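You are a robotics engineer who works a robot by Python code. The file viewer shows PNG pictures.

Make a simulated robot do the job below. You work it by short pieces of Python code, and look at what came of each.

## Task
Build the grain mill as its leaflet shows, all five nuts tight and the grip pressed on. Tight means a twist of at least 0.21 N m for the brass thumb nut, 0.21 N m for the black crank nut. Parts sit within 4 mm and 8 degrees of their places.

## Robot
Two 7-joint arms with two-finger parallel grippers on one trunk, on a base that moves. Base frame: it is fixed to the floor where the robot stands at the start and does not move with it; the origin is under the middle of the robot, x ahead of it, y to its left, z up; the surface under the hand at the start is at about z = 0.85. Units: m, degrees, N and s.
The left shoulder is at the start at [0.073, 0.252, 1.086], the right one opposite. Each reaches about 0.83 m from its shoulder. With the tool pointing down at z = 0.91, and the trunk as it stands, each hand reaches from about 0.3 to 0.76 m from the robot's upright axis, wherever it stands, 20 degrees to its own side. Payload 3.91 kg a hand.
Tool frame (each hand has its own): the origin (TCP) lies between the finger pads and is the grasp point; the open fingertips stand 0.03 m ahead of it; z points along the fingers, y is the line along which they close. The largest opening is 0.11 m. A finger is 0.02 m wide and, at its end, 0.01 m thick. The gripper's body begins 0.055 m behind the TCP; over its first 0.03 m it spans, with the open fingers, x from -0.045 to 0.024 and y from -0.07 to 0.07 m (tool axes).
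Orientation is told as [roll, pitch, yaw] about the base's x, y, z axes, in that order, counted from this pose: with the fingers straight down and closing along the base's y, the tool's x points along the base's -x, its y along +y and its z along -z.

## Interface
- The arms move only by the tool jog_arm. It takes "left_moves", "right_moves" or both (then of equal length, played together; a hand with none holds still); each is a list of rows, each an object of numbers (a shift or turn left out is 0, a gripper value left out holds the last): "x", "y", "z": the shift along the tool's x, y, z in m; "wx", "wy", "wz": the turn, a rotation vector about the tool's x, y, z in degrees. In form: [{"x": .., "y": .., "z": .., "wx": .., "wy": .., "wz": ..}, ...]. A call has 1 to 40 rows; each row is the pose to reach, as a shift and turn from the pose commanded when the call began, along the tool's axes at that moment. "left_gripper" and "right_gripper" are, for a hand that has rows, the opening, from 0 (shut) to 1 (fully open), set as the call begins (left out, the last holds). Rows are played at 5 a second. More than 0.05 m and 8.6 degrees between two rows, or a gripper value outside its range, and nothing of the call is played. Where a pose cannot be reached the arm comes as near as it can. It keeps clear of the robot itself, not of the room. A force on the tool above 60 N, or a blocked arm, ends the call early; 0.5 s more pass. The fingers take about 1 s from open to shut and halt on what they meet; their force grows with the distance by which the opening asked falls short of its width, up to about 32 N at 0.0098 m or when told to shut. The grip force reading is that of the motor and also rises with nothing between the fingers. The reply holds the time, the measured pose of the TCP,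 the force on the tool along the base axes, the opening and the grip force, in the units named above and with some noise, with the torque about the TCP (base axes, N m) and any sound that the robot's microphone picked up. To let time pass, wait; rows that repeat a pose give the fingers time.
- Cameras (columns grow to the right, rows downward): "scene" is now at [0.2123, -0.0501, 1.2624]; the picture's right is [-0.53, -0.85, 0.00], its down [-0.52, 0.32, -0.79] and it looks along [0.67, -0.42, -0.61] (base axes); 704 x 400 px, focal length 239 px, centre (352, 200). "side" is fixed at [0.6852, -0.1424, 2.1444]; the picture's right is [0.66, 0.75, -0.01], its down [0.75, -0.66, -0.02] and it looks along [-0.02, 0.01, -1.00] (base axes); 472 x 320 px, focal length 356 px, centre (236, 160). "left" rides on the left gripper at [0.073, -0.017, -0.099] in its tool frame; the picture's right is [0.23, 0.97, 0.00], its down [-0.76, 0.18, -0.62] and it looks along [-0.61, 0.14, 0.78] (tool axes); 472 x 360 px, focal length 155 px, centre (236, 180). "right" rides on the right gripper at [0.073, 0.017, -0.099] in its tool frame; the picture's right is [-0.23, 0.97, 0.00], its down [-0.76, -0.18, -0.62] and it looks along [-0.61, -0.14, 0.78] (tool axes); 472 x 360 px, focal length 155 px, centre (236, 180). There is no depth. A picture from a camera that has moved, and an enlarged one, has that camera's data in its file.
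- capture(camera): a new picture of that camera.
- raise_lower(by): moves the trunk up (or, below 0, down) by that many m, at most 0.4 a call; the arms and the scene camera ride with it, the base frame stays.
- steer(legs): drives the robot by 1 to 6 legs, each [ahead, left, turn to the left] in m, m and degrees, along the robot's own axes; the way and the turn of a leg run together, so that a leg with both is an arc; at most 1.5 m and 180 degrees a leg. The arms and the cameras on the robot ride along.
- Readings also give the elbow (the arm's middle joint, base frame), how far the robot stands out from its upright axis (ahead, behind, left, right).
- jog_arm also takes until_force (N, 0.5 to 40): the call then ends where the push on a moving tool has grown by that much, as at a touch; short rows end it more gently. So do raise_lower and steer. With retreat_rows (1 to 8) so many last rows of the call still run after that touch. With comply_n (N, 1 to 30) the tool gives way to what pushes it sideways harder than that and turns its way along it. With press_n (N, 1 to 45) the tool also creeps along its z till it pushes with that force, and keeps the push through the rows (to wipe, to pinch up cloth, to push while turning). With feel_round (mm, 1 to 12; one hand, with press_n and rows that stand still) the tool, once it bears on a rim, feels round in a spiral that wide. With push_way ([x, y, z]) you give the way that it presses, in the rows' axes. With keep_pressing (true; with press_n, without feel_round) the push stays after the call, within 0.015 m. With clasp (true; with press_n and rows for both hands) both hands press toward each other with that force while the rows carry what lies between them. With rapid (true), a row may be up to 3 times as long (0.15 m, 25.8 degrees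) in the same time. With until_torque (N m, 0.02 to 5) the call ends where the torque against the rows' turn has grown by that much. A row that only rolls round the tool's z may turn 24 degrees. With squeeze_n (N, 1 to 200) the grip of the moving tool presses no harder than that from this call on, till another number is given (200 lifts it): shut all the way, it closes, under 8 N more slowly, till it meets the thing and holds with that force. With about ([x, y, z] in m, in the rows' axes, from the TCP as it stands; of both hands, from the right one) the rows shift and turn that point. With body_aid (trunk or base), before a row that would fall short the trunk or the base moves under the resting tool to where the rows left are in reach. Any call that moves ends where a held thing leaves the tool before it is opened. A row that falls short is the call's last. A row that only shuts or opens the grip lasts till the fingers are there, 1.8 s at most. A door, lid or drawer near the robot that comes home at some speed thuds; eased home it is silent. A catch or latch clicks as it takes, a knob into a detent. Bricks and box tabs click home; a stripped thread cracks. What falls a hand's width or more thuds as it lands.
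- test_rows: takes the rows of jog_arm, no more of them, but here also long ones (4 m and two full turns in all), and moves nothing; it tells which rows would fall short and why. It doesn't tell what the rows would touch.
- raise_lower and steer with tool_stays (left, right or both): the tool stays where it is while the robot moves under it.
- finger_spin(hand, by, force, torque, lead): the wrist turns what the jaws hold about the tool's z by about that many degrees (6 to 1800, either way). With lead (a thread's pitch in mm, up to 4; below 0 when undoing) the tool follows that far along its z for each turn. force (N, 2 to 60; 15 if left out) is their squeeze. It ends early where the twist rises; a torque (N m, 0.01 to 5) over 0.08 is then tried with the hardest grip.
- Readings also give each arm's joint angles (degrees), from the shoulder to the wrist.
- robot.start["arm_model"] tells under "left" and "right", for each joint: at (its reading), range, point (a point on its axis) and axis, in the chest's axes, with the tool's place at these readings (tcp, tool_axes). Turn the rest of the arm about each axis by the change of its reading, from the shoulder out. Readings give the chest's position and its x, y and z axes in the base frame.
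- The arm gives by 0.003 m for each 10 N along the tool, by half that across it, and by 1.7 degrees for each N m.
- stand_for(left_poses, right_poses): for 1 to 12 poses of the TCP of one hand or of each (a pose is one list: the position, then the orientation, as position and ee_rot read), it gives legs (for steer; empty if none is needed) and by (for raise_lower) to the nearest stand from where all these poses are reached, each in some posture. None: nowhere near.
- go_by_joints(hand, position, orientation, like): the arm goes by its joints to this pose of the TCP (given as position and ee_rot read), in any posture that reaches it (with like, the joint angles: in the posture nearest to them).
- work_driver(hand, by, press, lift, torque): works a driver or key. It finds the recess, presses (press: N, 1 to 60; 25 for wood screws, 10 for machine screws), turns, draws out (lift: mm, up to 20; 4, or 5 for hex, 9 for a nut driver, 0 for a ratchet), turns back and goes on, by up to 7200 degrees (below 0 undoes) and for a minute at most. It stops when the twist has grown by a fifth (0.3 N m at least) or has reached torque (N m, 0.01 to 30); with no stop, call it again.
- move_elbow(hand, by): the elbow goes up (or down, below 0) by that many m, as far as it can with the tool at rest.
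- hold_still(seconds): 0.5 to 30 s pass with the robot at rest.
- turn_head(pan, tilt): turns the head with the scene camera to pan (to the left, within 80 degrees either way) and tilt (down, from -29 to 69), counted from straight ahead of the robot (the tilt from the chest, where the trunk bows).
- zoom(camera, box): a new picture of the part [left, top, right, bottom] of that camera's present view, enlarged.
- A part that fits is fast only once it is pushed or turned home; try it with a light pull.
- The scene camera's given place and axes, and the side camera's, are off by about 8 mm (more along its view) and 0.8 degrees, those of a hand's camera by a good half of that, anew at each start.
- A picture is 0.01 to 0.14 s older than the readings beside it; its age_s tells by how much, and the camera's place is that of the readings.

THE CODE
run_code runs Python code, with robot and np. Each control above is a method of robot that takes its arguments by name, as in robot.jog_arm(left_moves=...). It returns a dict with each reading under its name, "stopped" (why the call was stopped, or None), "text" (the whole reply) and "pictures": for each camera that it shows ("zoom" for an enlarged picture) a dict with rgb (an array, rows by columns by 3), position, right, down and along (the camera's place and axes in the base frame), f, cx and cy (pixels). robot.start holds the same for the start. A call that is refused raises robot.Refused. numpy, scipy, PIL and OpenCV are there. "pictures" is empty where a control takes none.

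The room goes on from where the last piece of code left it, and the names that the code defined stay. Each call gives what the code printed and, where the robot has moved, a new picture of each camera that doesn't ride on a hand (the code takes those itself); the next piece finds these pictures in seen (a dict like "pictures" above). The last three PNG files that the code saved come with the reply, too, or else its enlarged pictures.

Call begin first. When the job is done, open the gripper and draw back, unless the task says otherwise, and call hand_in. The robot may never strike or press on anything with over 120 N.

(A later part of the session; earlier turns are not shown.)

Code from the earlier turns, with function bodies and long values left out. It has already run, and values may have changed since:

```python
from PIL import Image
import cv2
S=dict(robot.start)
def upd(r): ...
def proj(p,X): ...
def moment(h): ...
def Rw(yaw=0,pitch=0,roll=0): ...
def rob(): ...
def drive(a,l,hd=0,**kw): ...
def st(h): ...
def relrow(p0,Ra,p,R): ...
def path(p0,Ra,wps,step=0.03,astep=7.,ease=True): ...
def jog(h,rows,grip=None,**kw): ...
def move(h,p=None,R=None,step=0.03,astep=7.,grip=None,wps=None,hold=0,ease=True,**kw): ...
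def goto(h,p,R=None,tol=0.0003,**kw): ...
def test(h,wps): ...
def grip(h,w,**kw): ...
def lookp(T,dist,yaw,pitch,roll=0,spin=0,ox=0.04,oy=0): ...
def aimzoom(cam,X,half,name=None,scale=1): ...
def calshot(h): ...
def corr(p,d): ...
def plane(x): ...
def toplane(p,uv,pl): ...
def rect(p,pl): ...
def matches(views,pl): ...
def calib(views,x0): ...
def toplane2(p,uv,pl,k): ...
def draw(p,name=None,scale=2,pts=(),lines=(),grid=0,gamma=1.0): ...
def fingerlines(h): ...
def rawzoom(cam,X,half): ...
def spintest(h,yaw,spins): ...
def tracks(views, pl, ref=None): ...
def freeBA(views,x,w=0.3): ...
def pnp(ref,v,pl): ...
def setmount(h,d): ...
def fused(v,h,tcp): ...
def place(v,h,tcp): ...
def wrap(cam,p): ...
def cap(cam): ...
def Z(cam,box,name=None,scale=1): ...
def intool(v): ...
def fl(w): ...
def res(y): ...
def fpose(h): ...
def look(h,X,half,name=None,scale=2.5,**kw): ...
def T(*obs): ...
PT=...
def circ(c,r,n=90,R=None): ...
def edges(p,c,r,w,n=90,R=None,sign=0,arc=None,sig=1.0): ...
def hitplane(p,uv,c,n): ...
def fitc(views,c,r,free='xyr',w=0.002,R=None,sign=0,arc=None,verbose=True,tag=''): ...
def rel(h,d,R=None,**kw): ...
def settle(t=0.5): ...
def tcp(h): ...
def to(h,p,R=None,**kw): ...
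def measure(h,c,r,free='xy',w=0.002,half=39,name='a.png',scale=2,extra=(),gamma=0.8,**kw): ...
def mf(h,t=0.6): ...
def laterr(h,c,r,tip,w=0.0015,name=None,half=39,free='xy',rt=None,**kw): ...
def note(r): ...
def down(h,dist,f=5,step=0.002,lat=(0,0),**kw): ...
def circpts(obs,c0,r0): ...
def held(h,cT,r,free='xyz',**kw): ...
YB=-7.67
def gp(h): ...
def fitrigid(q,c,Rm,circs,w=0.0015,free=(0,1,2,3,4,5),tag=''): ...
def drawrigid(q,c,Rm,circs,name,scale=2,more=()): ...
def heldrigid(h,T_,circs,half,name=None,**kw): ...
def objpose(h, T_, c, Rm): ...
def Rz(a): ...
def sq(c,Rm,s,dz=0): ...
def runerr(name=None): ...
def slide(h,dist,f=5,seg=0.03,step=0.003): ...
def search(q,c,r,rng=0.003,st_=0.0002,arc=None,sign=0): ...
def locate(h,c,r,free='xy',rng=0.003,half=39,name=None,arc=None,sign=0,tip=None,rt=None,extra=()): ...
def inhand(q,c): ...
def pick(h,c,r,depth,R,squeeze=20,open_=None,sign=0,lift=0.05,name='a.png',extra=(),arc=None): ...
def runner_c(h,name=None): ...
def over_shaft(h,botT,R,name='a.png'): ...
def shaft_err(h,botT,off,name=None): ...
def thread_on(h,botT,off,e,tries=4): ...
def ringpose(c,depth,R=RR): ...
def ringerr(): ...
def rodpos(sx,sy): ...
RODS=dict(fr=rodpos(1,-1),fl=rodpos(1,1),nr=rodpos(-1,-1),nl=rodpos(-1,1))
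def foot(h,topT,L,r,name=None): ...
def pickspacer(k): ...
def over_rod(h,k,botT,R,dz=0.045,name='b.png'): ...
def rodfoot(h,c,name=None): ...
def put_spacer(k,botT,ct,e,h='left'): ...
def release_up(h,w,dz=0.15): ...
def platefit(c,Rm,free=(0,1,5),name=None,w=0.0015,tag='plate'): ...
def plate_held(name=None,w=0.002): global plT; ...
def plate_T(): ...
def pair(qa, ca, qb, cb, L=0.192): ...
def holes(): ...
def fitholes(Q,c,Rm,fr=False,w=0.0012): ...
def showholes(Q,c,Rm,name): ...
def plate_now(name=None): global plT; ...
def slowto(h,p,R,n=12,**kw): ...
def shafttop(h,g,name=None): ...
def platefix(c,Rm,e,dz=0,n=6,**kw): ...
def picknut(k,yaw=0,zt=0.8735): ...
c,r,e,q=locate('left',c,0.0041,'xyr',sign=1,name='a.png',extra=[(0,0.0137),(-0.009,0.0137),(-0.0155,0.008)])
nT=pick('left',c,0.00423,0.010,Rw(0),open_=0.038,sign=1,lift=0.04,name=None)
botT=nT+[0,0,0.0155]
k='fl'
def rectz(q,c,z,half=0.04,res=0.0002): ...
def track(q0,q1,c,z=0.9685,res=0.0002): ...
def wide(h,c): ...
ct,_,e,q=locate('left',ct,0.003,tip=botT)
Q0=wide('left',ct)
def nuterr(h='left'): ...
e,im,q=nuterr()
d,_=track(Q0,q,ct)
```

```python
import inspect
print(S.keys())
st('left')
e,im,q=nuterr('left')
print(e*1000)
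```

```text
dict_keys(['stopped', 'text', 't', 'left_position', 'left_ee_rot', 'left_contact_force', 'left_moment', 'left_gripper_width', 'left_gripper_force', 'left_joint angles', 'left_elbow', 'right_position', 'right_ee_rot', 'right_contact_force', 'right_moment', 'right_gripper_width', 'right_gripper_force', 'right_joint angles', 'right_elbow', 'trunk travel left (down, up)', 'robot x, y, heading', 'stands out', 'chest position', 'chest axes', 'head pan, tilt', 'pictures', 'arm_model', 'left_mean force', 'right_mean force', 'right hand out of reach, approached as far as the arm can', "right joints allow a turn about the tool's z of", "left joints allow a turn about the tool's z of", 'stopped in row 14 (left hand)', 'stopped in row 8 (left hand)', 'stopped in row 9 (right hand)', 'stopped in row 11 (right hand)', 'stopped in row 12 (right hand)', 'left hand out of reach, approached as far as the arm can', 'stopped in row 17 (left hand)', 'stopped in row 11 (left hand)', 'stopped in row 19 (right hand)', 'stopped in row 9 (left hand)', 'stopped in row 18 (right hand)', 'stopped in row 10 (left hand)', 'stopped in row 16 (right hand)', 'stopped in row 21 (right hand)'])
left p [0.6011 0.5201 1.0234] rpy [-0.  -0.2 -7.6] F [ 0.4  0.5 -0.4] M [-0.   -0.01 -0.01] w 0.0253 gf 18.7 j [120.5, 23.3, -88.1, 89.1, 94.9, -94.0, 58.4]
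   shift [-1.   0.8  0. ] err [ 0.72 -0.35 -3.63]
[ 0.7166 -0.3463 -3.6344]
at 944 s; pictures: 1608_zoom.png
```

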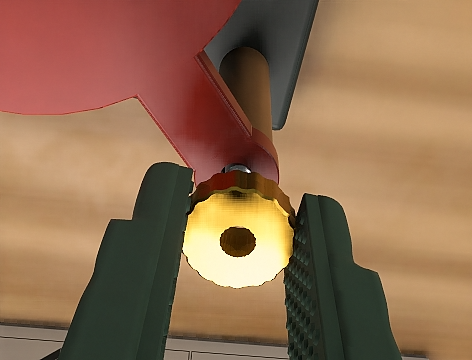

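```python
print(tcp('left')[0], ct)
r,p,F=down('left',0.008,2.5,step=0.001,lat=e[:2]*1.5)
e,im,q=nuterr('left')
draw(q,'a.png',2)
look('scene',ct,40,'b.png',2)
st('left')
```

```text
[0.6013 0.5204 1.0233] [0.6042 0.5188 0.9845]
   down: stopped False tcp [0.602  0.5192 1.0173] F [ 0.6 -0.  -0.5] M [-0.01  0.02 -0.01]
   shift [0.2 0.  0. ] err [1.19 0.05 2.34]
left p [0.6023 0.5184 1.0172] rpy [ 0.  -0.3 -7.7] F [-0.4 -0.2 -0.8] M [-0.01  0.02 -0.01] w 0.0253 gf 19.3 j [119.9, 23.3, -88.3, 89.4, 94.3, -93.5, 58.6]
at 947 s; pictures: scene, side, a.png, b.png
```

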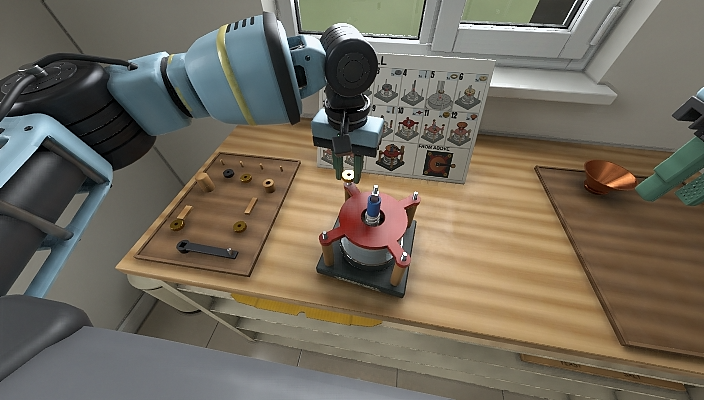

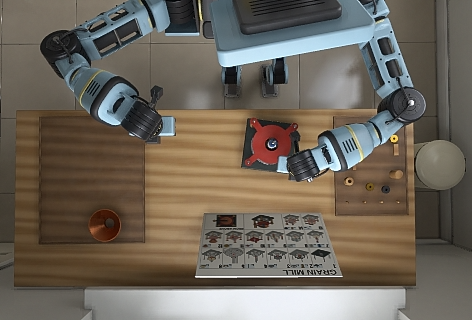

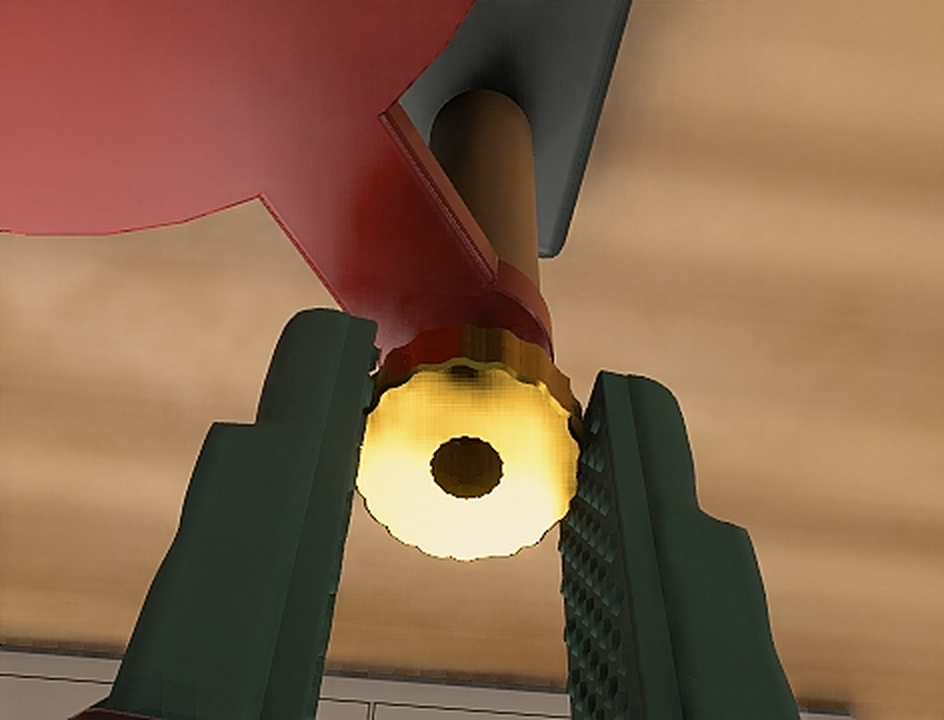

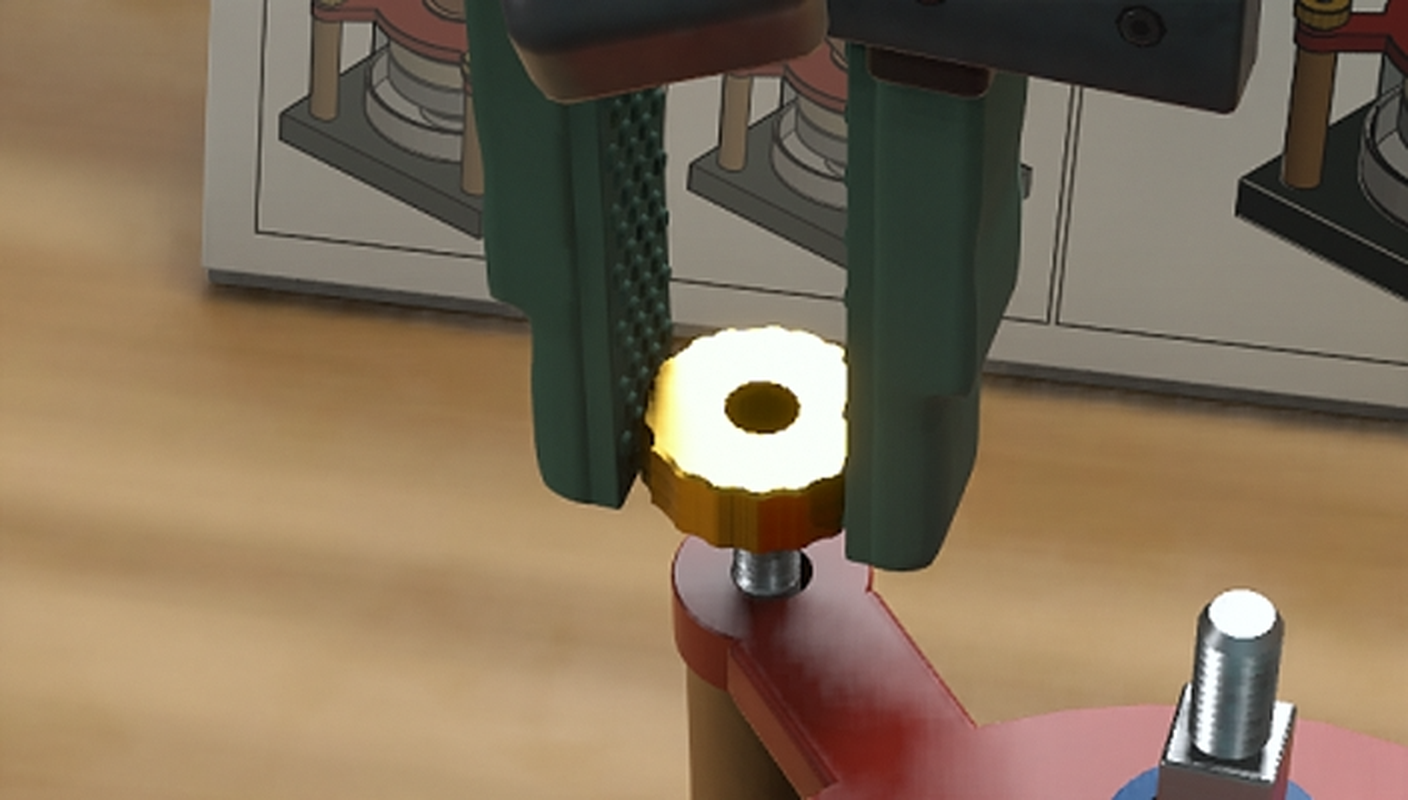

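```python
r,p,F=down('left',0.008,2.5,step=0.001,lat=(0.0008,0))
e,im,q=nuterr('left')
look('scene',ct,40,'b.png',1.5)
st('left'); print(r['text'])
```

```text
>> stopped in row 7 (left hand): force
   down: stopped True tcp [0.603  0.5192 1.0107] F [-1.6 -0.9 -0.6] M [-0.05  0.06  0.03]
   shift [-0.6  0.2  0. ] err [-0.46  0.29  9.  ]
left p [0.6028 0.5192 1.0109] rpy [-0.1 -0.1 -7.7] F [-2.9 -0.4  0.7] M [-0.05  0.06  0.03] w 0.0253 gf 18.9 j [119.3, 23.3, -88.5, 89.0, 93.9, -93.2, 58.2]
t: 948.8
left_position: [0.795, -0.0054, 1.0107]
left_ee_rot: [0.0, -0.2, -48.8]
left_contact_force: [-0.5, 0.0, -0.2]
left_moment: [0.02, -0.01, -0.01]
left_gripper_width: 0.0253
left_gripper_force: 19.0
left_joint angles: [119.3, 23.2, -88.5, 89.2, 93.8, -93.1, 58.4]
left_elbow: [0.8528, 0.3008, 1.1801]
right_position: [0.4592, -0.2301, 1.1488]
right_ee_rot: [-0.2, -0.1, -40.8]
right_contact_force: [-0.1, 0.2, 0.1]
right_moment: [-0.01, -0.01, 0.0]
right_gripper_width: 0.0319
right_gripper_force: 0.0
right_joint angles: [137.2, 59.6, -84.4, 111.4, -69.7, 108.5, -124.5]
right_elbow: [0.1756, -0.2744, 1.2322]
left joints allow a turn about the tool's z of: [230.0, -110.0]
trunk travel left (down, up): [-0.418, 0.097]
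robot x, y, heading: [0.3389, 0.2751, -40.9]
stands out: [0.576, 0.283, 0.42, 0.594]
chest position: [0.3709, 0.2483, 1.1646]
chest axes: [[0.6839, -0.5956, -0.4214], [0.6567, 0.7541, 0.0], [0.3178, -0.2767, 0.9069]]
head pan, tilt: [9.9, 49.9]
stopped in row 7 (left hand): the force on the tool changed by as much as was asked; the commanded pose now lies on the row's line, as far along as the tool got
at 949 s; pictures: scene, side, b.png
```

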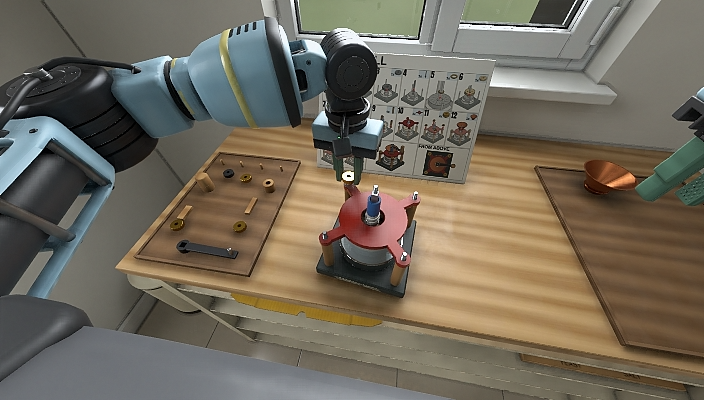

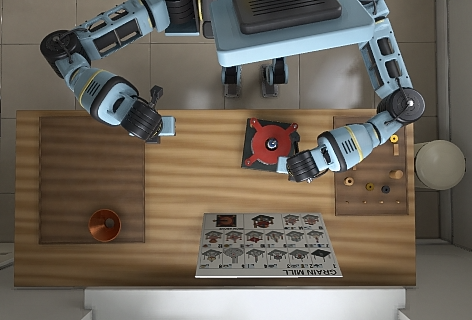

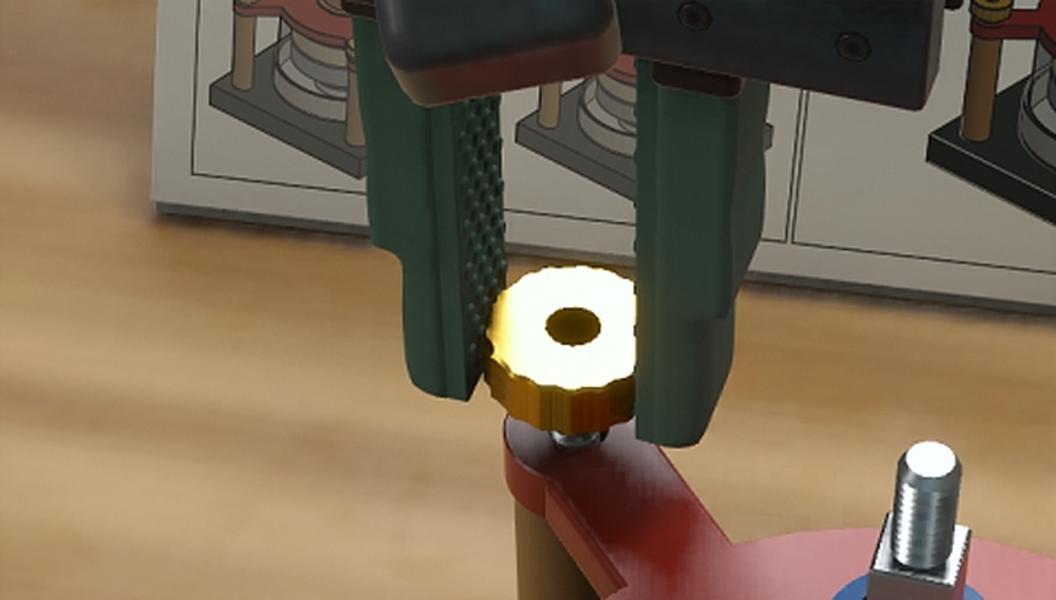

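```python
p,R=tcp('left')
c,_,e,q=locate('left',p+R@nT,0.00423,sign=1,name='a.png')
print(inhand(q,c)*1000, nT*1000, c)
print(mf('left',1.0), moment('left'))
r=jog('left',[dict(x=0)]*8,press_n=3)
st('left'); print(mf('left',1.0))
p,R=tcp('left')
c,_,e,q=locate('left',p+R@nT,0.00423,sign=1,name='c.png')
print(inhand(q,c)*1000, c)
look('scene',ct,40,'b.png',1.5)
```

```text
c [0.604  0.5187 0.991 ] d 8.46 good 68 tool [-1.01 -0.31 19.68] err [  1.    -0.48 -19.67]
[-1.0109 -0.3075 19.6774] [-1.0198 -0.305  19.6774] [0.604  0.5187 0.991 ]
[-2.5924 -1.1203 -0.45  ] [-0.0375  0.0734  0.    ]
left p [0.6019 0.5185 1.0084] rpy [-0.2  0.  -7.7] F [-3.  -0.4  1.4] M [-0.06  0.12 -0.03] w 0.0252 gf 19.0 j [119.0, 23.3, -88.5, 89.1, 93.8, -93.0, 58.3]
[-2.8301  0.3843  1.45  ]
  c [0.6028 0.5184 0.9887] d 8.46 good 69 tool [-0.8  -0.24 19.68] err [  0.8   -0.42 -19.67]
[-0.8009 -0.2366 19.6766] [0.6028 0.5184 0.9887]
at 953 s; pictures: scene, side, a.png, c.png, b.png
```

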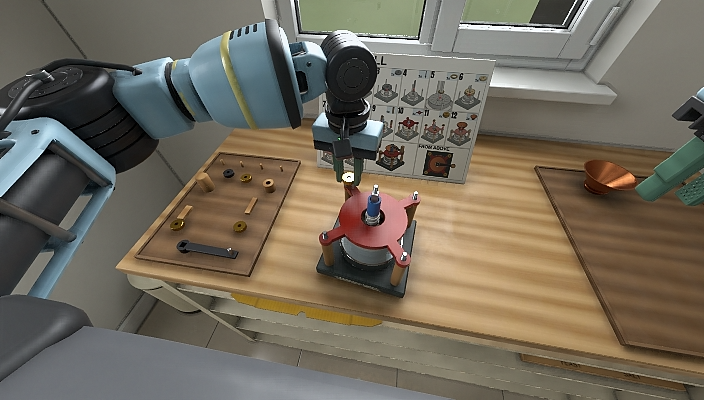

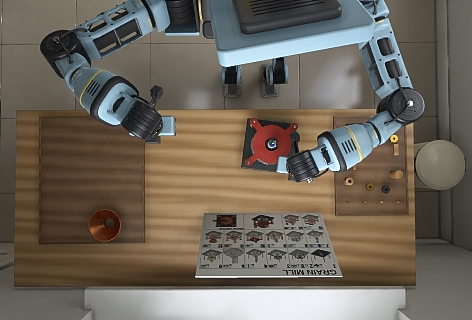

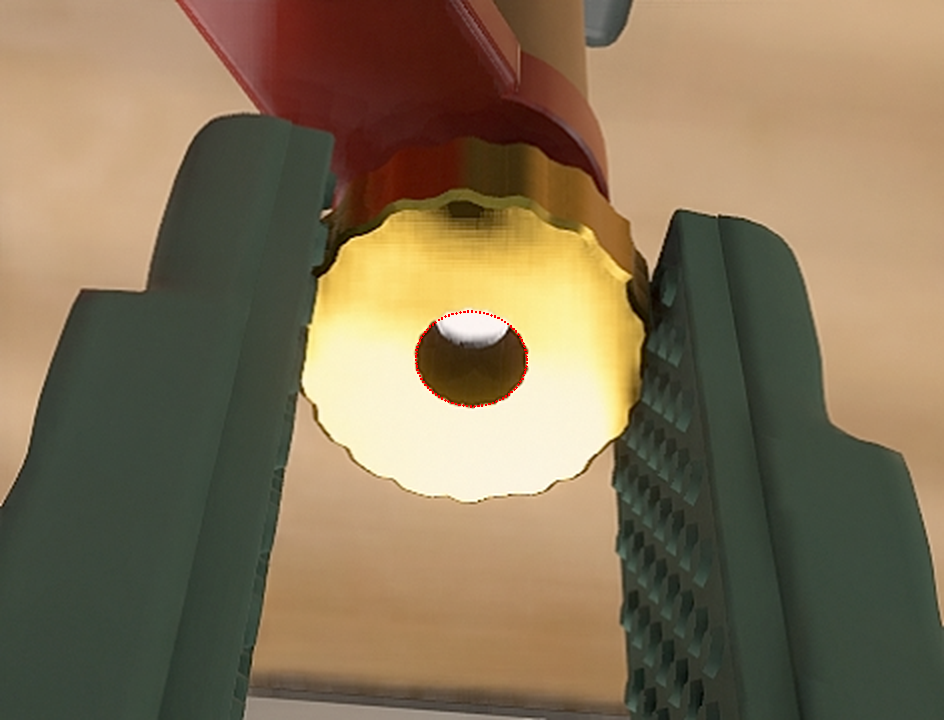

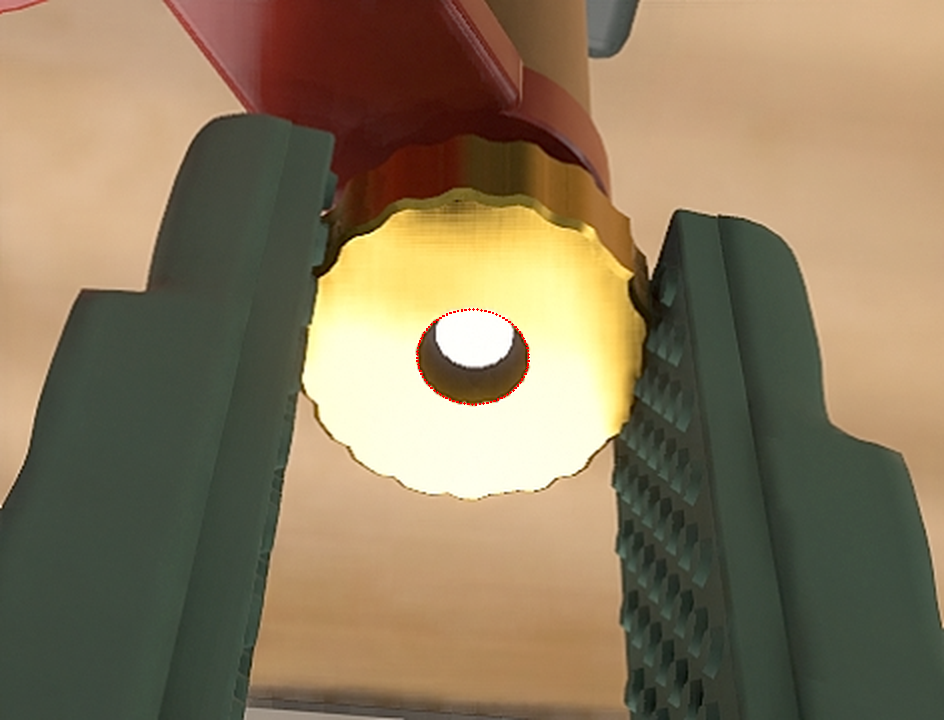

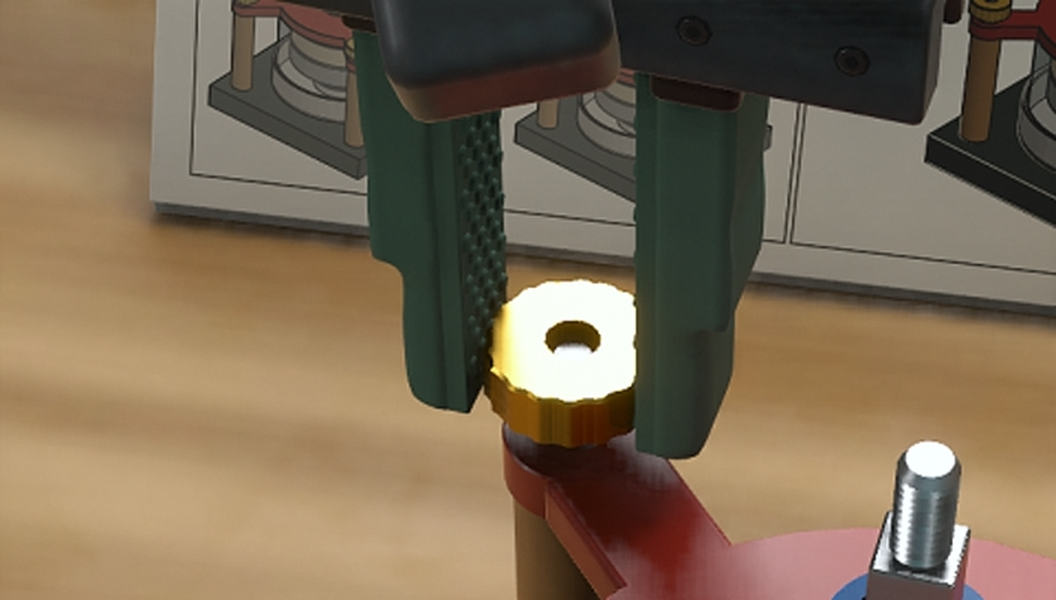

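```python
r=jog('left',[dict(x=0)]*12,press_n=4,comply_n=1.5)
st('left'); print(mf('left',1.0))
p,R=tcp('left')
c,_,e,q=locate('left',p+R@nT,0.00423,sign=1,name='c.png')
print(inhand(q,c)*1000, c)
look('scene',ct,40,'b.png',1.5)
```

```text
left p [0.6019 0.5185 1.0084] rpy [-0.3 -0.2 -7.6] F [-0.5 -0.   3.8] M [-0.11  0.11  0.05] w 0.0252 gf 19.4 j [119.0, 23.4, -88.4, 89.3, 93.7, -92.9, 58.4]
[-0.8124  0.2467  3.49  ]
  c [0.6028 0.5184 0.9887] d 8.46 good 70 tool [-0.82 -0.23 19.68] err [  0.86  -0.43 -19.67]
[-0.8232 -0.2349 19.6763] [0.6028 0.5184 0.9887]
at 957 s; pictures: scene, side, c.png, b.png
```

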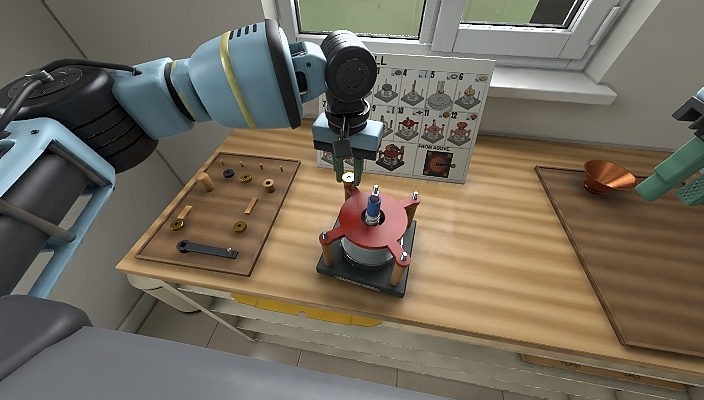

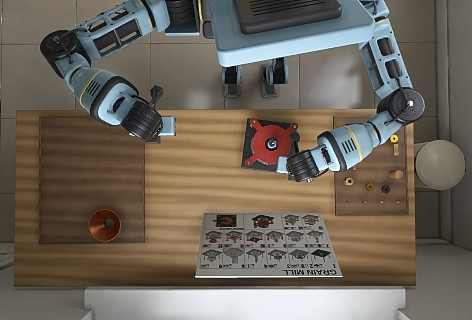

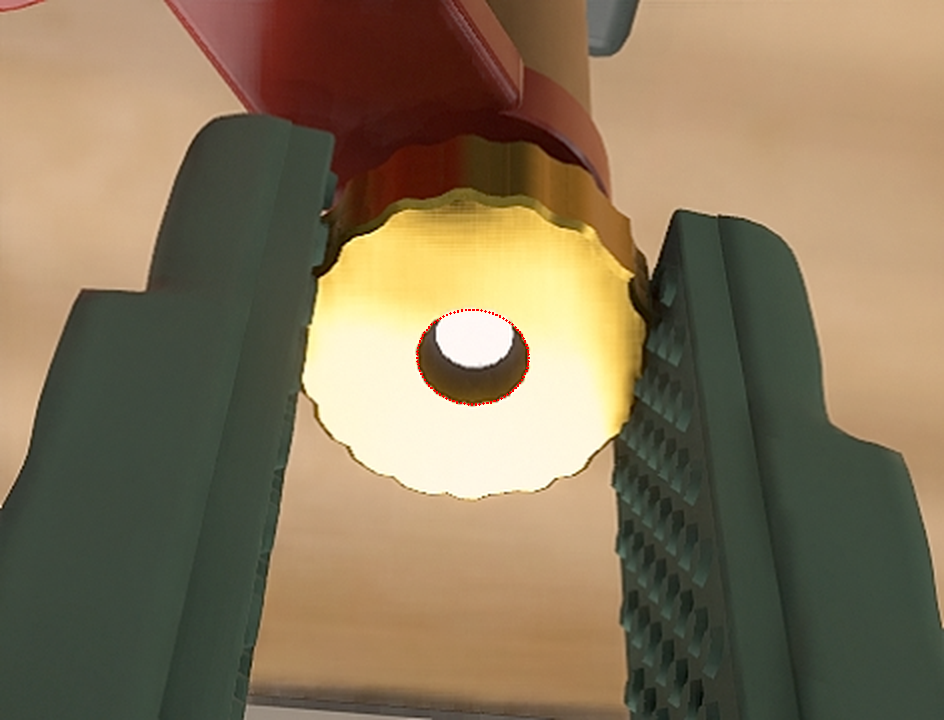

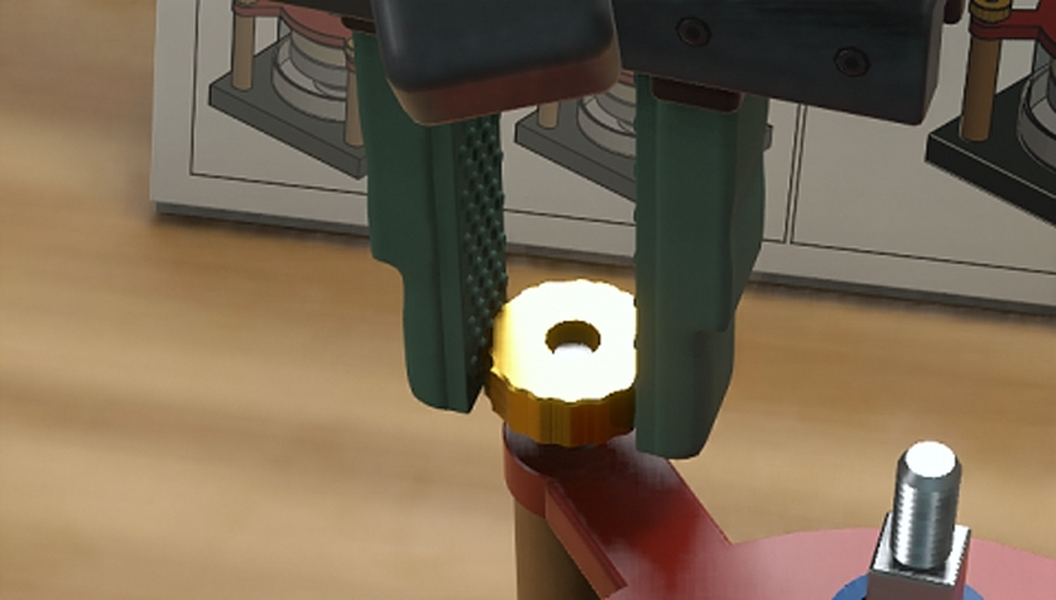

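```python
def roll(h,deg,step=10,**kw):
    n=int(np.ceil(abs(deg)/step)); rows=[dict(wz=deg*(i+1)/n) for i in range(n)]
    return jog(h,rows,**kw)
for i in range(2):
    r=roll('left',60,press_n=3,until_torque=0.15)
    st('left'); print(tcp('left')[0],mf('left',0.5),moment('left'))
    if r['stopped']: break
p,R=tcp('left')
c,_,e,q=locate('left',p+R@nT,0.00423,sign=1,name='c.png')
look('scene',ct,40,'b.png',1.5)
```

```text
left p [0.6055 0.5204 1.0082] rpy [  0.2  -0.1 -68.3] F [4.3 0.6 3. ] M [-0.02 -0.01  0.02] w 0.0252 gf 18.4 j [116.9, 23.3, -85.5, 89.3, 91.6, -95.2, -2.2]
[0.604  0.5202 1.0093] [ 3.2745 -0.1027  3.12  ] [-0.0151 -0.0131 -0.01  ]
left p [0.6045 0.5193 1.008 ] rpy [   0.4    0.3 -127.7] F [ 5.8 -0.1  2.7] M [0.04 0.03 0.04] w 0.0252 gf 18.9 j [115.3, 23.1, -83.3, 89.3, 89.8, -96.7, -61.8]
[0.6045 0.5199 1.0078] [ 5.689  -0.3453  2.62  ] [0.0433 0.0112 0.02  ]
  c [0.6041 0.5194 0.988 ] d 8.46 good 73 tool [-0.86 -0.14 19.68] err [ -0.43  -0.57 -19.69]
at 961 s; pictures: scene, side, c.png, b.png
```

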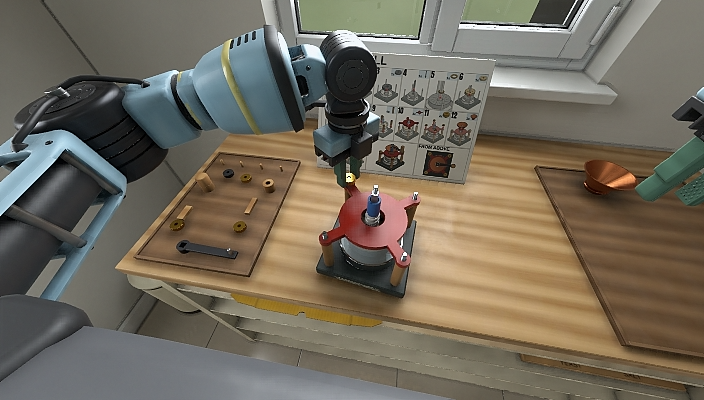

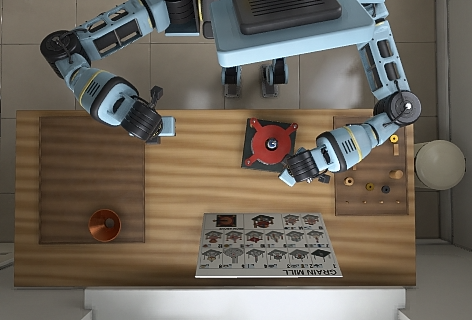

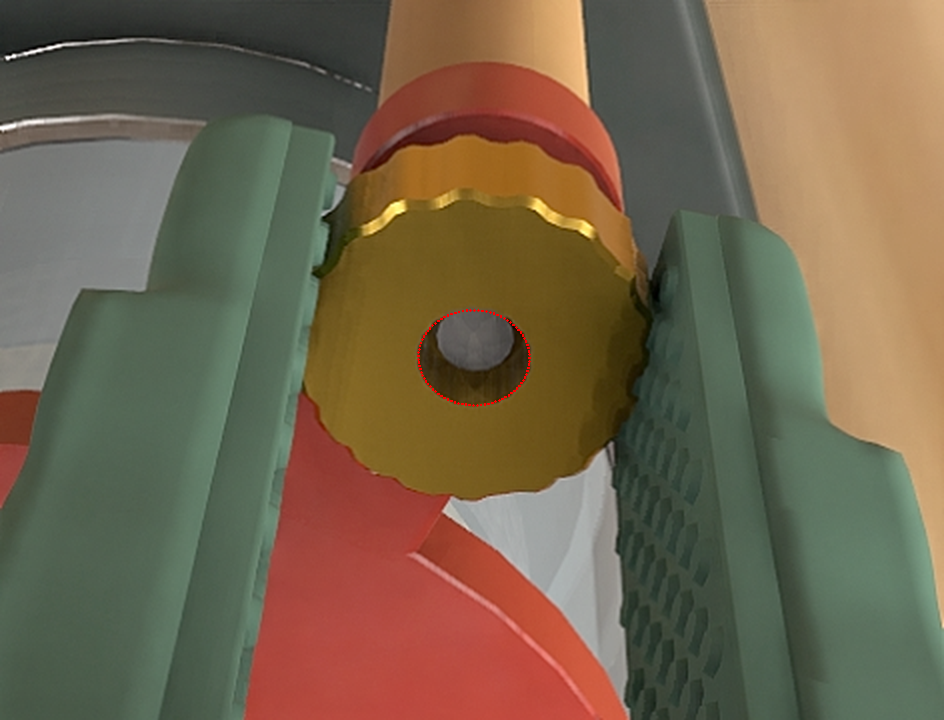

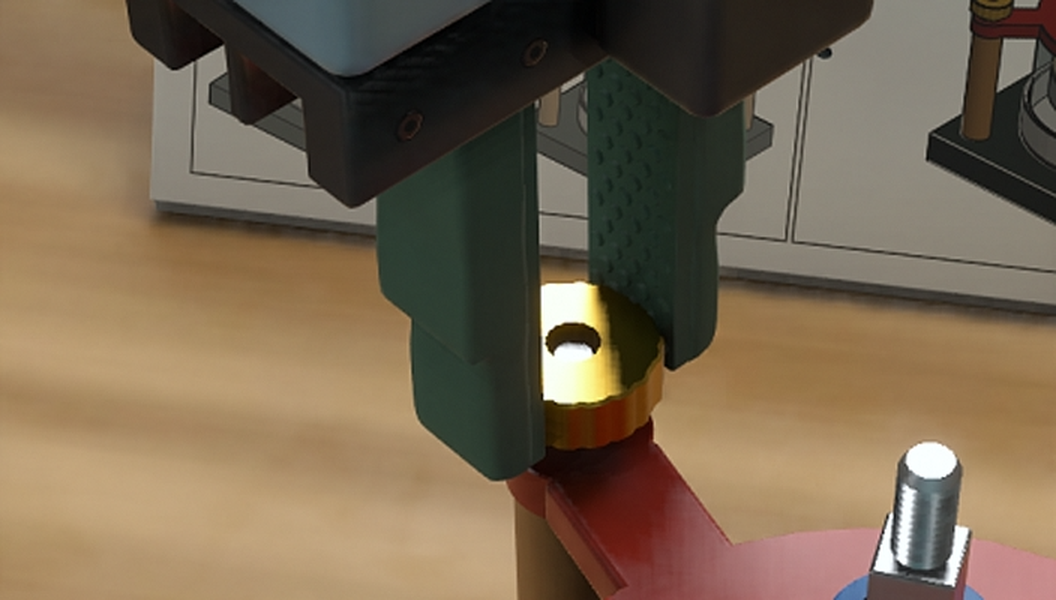

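```python
rel('left',[0.0008,0,0.0008]); print(mf('left',0.5))
grip('left',0.037); settle()
cn=c.copy()
move('left',[cn[0],cn[1],cn[2]+0.0205],Rw(0),astep=8); settle()
def centre_nut(h,cn,depth=0.0205,r=0.00423,name='c.png',tol=0.0005,n=4,sign=1):
    for i in range(n):
        c,_,e,q=locate(h,cn,r,sign=sign,name=name)
        if np.hypot(*e[:2])<tol and abs(e[2]+depth)<0.0012: break
        if i<n-1:
            rel(h,[e[0]*0.85,e[1]*0.85,(e[2]+depth)*0.85]); settle()
    return c,e
c,e=centre_nut('left',cn)
st('left'); print(S["left joints allow a turn about the tool's z of"])
look('scene',ct,40,'b.png',1.5)
```

```text
[2.1374 1.9309 0.97  ]
  c [0.6035 0.5187 0.988 ] d 8.46 good 72 tool [-0.11 -1.67 20.37] err [  0.14  -1.6  -20.38]
  c [0.6037 0.5185 0.988 ] d 8.46 good 72 tool [ 0.08 -0.69 20.38] err [ -0.04  -0.63 -20.38]
  c [0.6034 0.5181 0.988 ] d 8.46 good 72 tool [-0.9   0.52 20.65] err [  0.95   0.56 -20.64]
  c [0.6034 0.5182 0.988 ] d 8.46 good 70 tool [-0.9   0.49 20.7 ] err [  0.95   0.54 -20.7 ]
left p [0.6024 0.5173 1.0086] rpy [ 0.1 -0.1 -0.1] F [ 1.1 -0.   0.4] M [0.02 0.02 0.01] w 0.0373 gf 0.1 j [115.4, 22.7, -83.7, 89.0, 90.3, -96.7, 66.2]
[230.0, -100.0]
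at 970 s; pictures: scene, side, c.png, b.png
```

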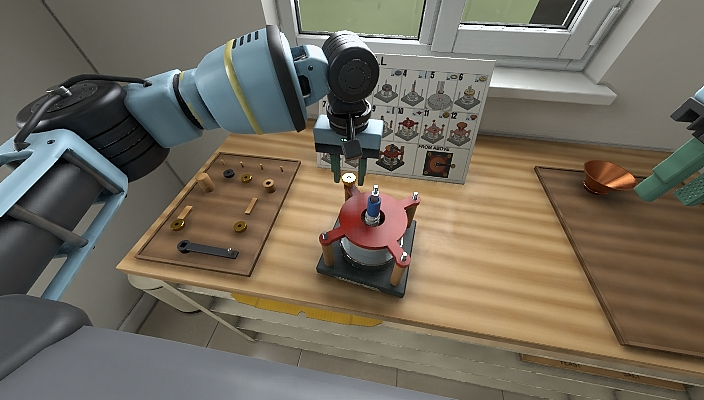

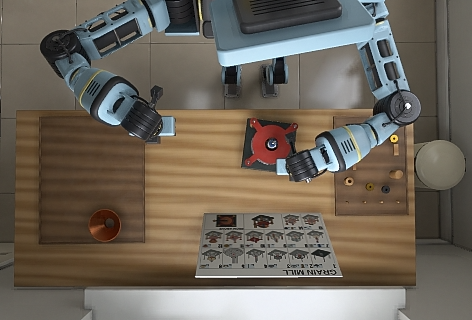

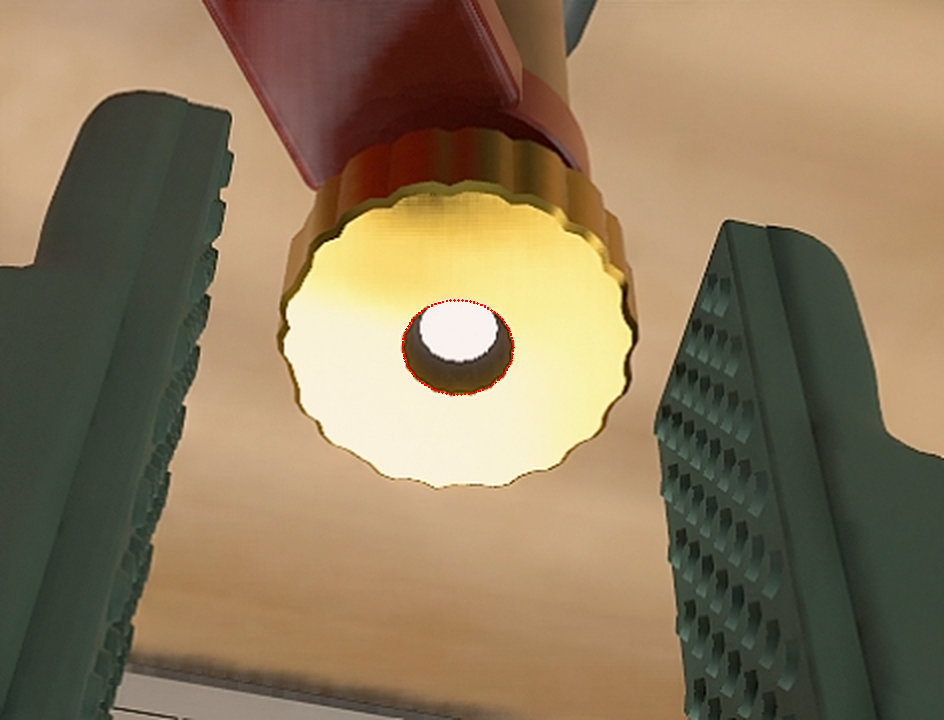

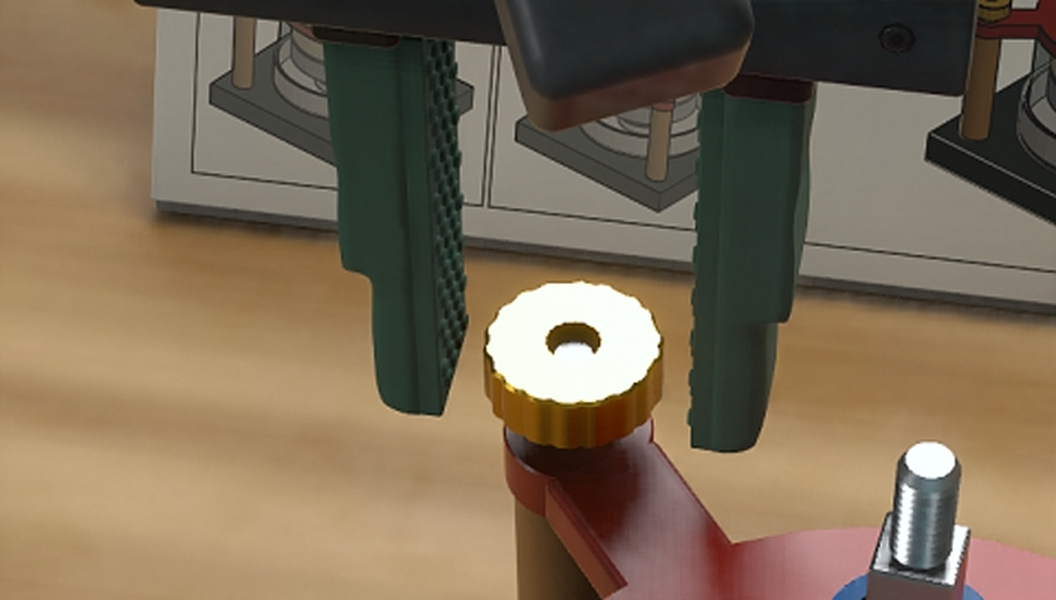

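```python
r=upd(robot.finger_spin(hand='left',by=360,force=15,torque=0.3,lead=1.25)); note(r); st('left')
p,R=tcp('left')
c,_,e,q=locate('left',[cn[0],cn[1],cn[2]-0.00125],0.00423,sign=1,name='c.png')
look('scene',ct,40,'b.png',1.5)
```

```text
>> fingers rolled: 360.0 | strokes: 3
left p [0.6046 0.519  1.0077] rpy [  0.3   0.  179.7] F [-0.1  0.   0. ] M [-0.02  0.02 -0.01] w 0.0413 gf 0.0 j [104.6, 20.4, -68.5, 88.7, 79.6, -107.2, -115.5]
  c [0.6047 0.5189 0.9868] d 8.46 good 87 tool [-0.14 -0.14 21.37] err [ -0.14   0.05 -21.37]
at 988 s; pictures: scene, side, c.png, b.png
```

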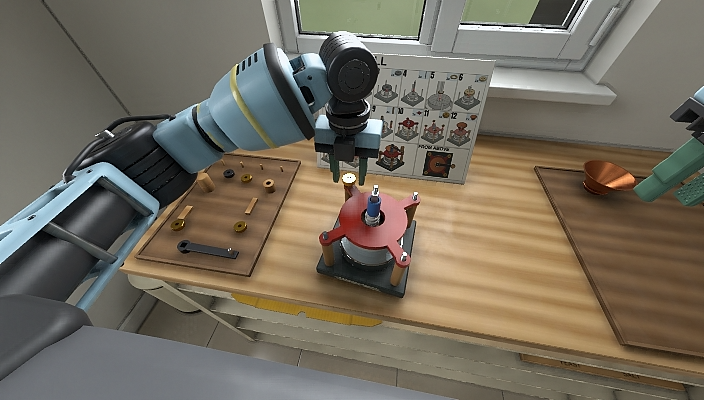

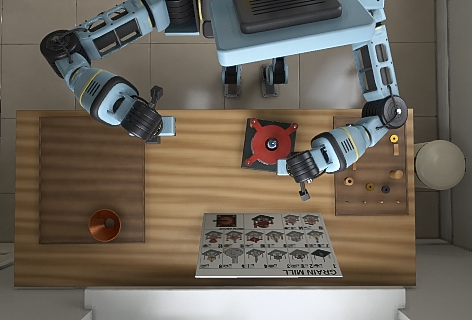

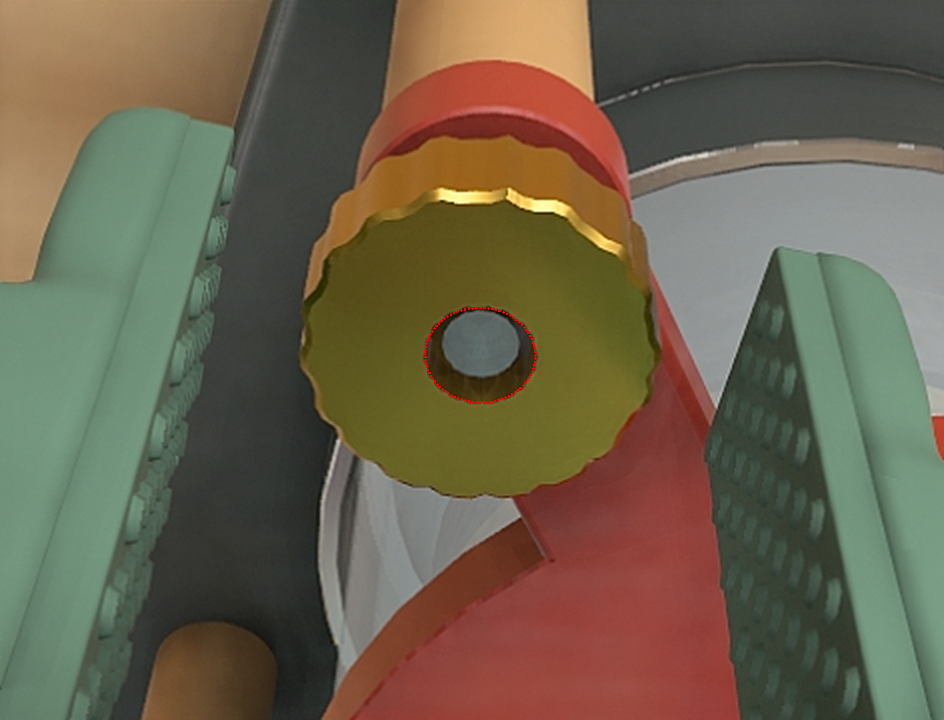

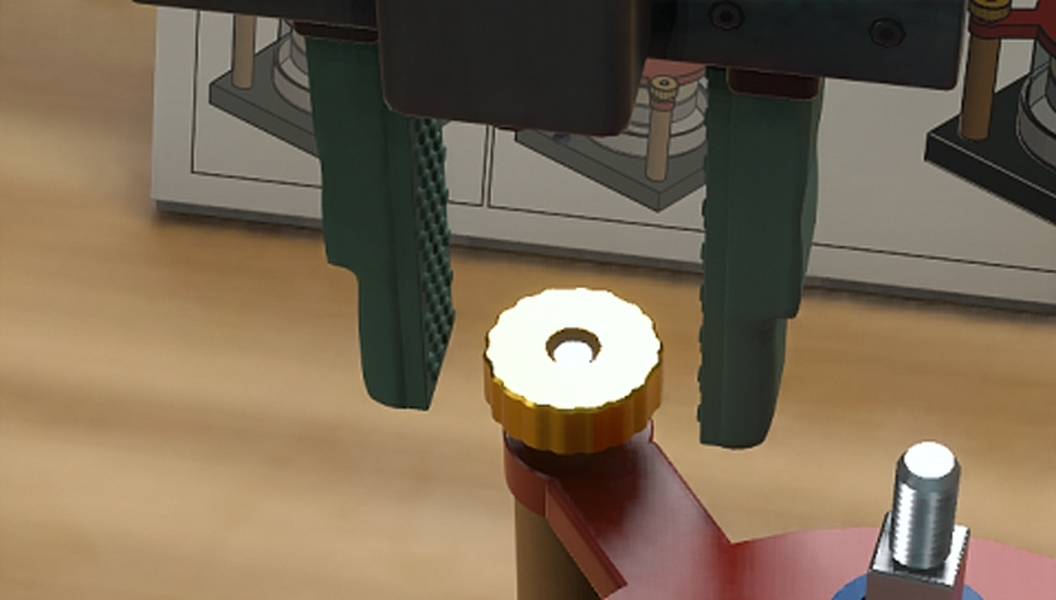

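```python
print(S['left_elbow'])
r=upd(robot.finger_spin(hand='left',by=1440,force=15,torque=0.3,lead=1.25)); note(r); st('left'); print(S['left_elbow'])
c,_,e,q=locate('left',[cn[0],cn[1],0.9845],0.00423,sign=0,name='c.png')
look('scene',ct,40,'b.png',1.5)
```

```text
[0.8504, 0.2847, 1.1103]
  >> fingers rolled: 959.0 | strokes: 8 | stopped: it turns too hard, or the strokes slip, at about 0.27 N m
left p [0.6032 0.5189 1.0057] rpy [  0.6  -0.2 -77.4] F [-0.4 -0.  -0.6] M [-0.03  0.02  0.  ] w 0.0415 gf 0.2 j [97.9, 17.7, -59.4, 89.4, 71.4, -113.7, -14.2]
[0.8392, 0.2782, 1.0769]
  c [0.604  0.5196 0.9845] d 8.46 good 77 tool [ 0.81 -0.13 20.72] err [ -0.07   0.74 -20.73]
at 1062 s; pictures: scene, side, c.png, b.png
```

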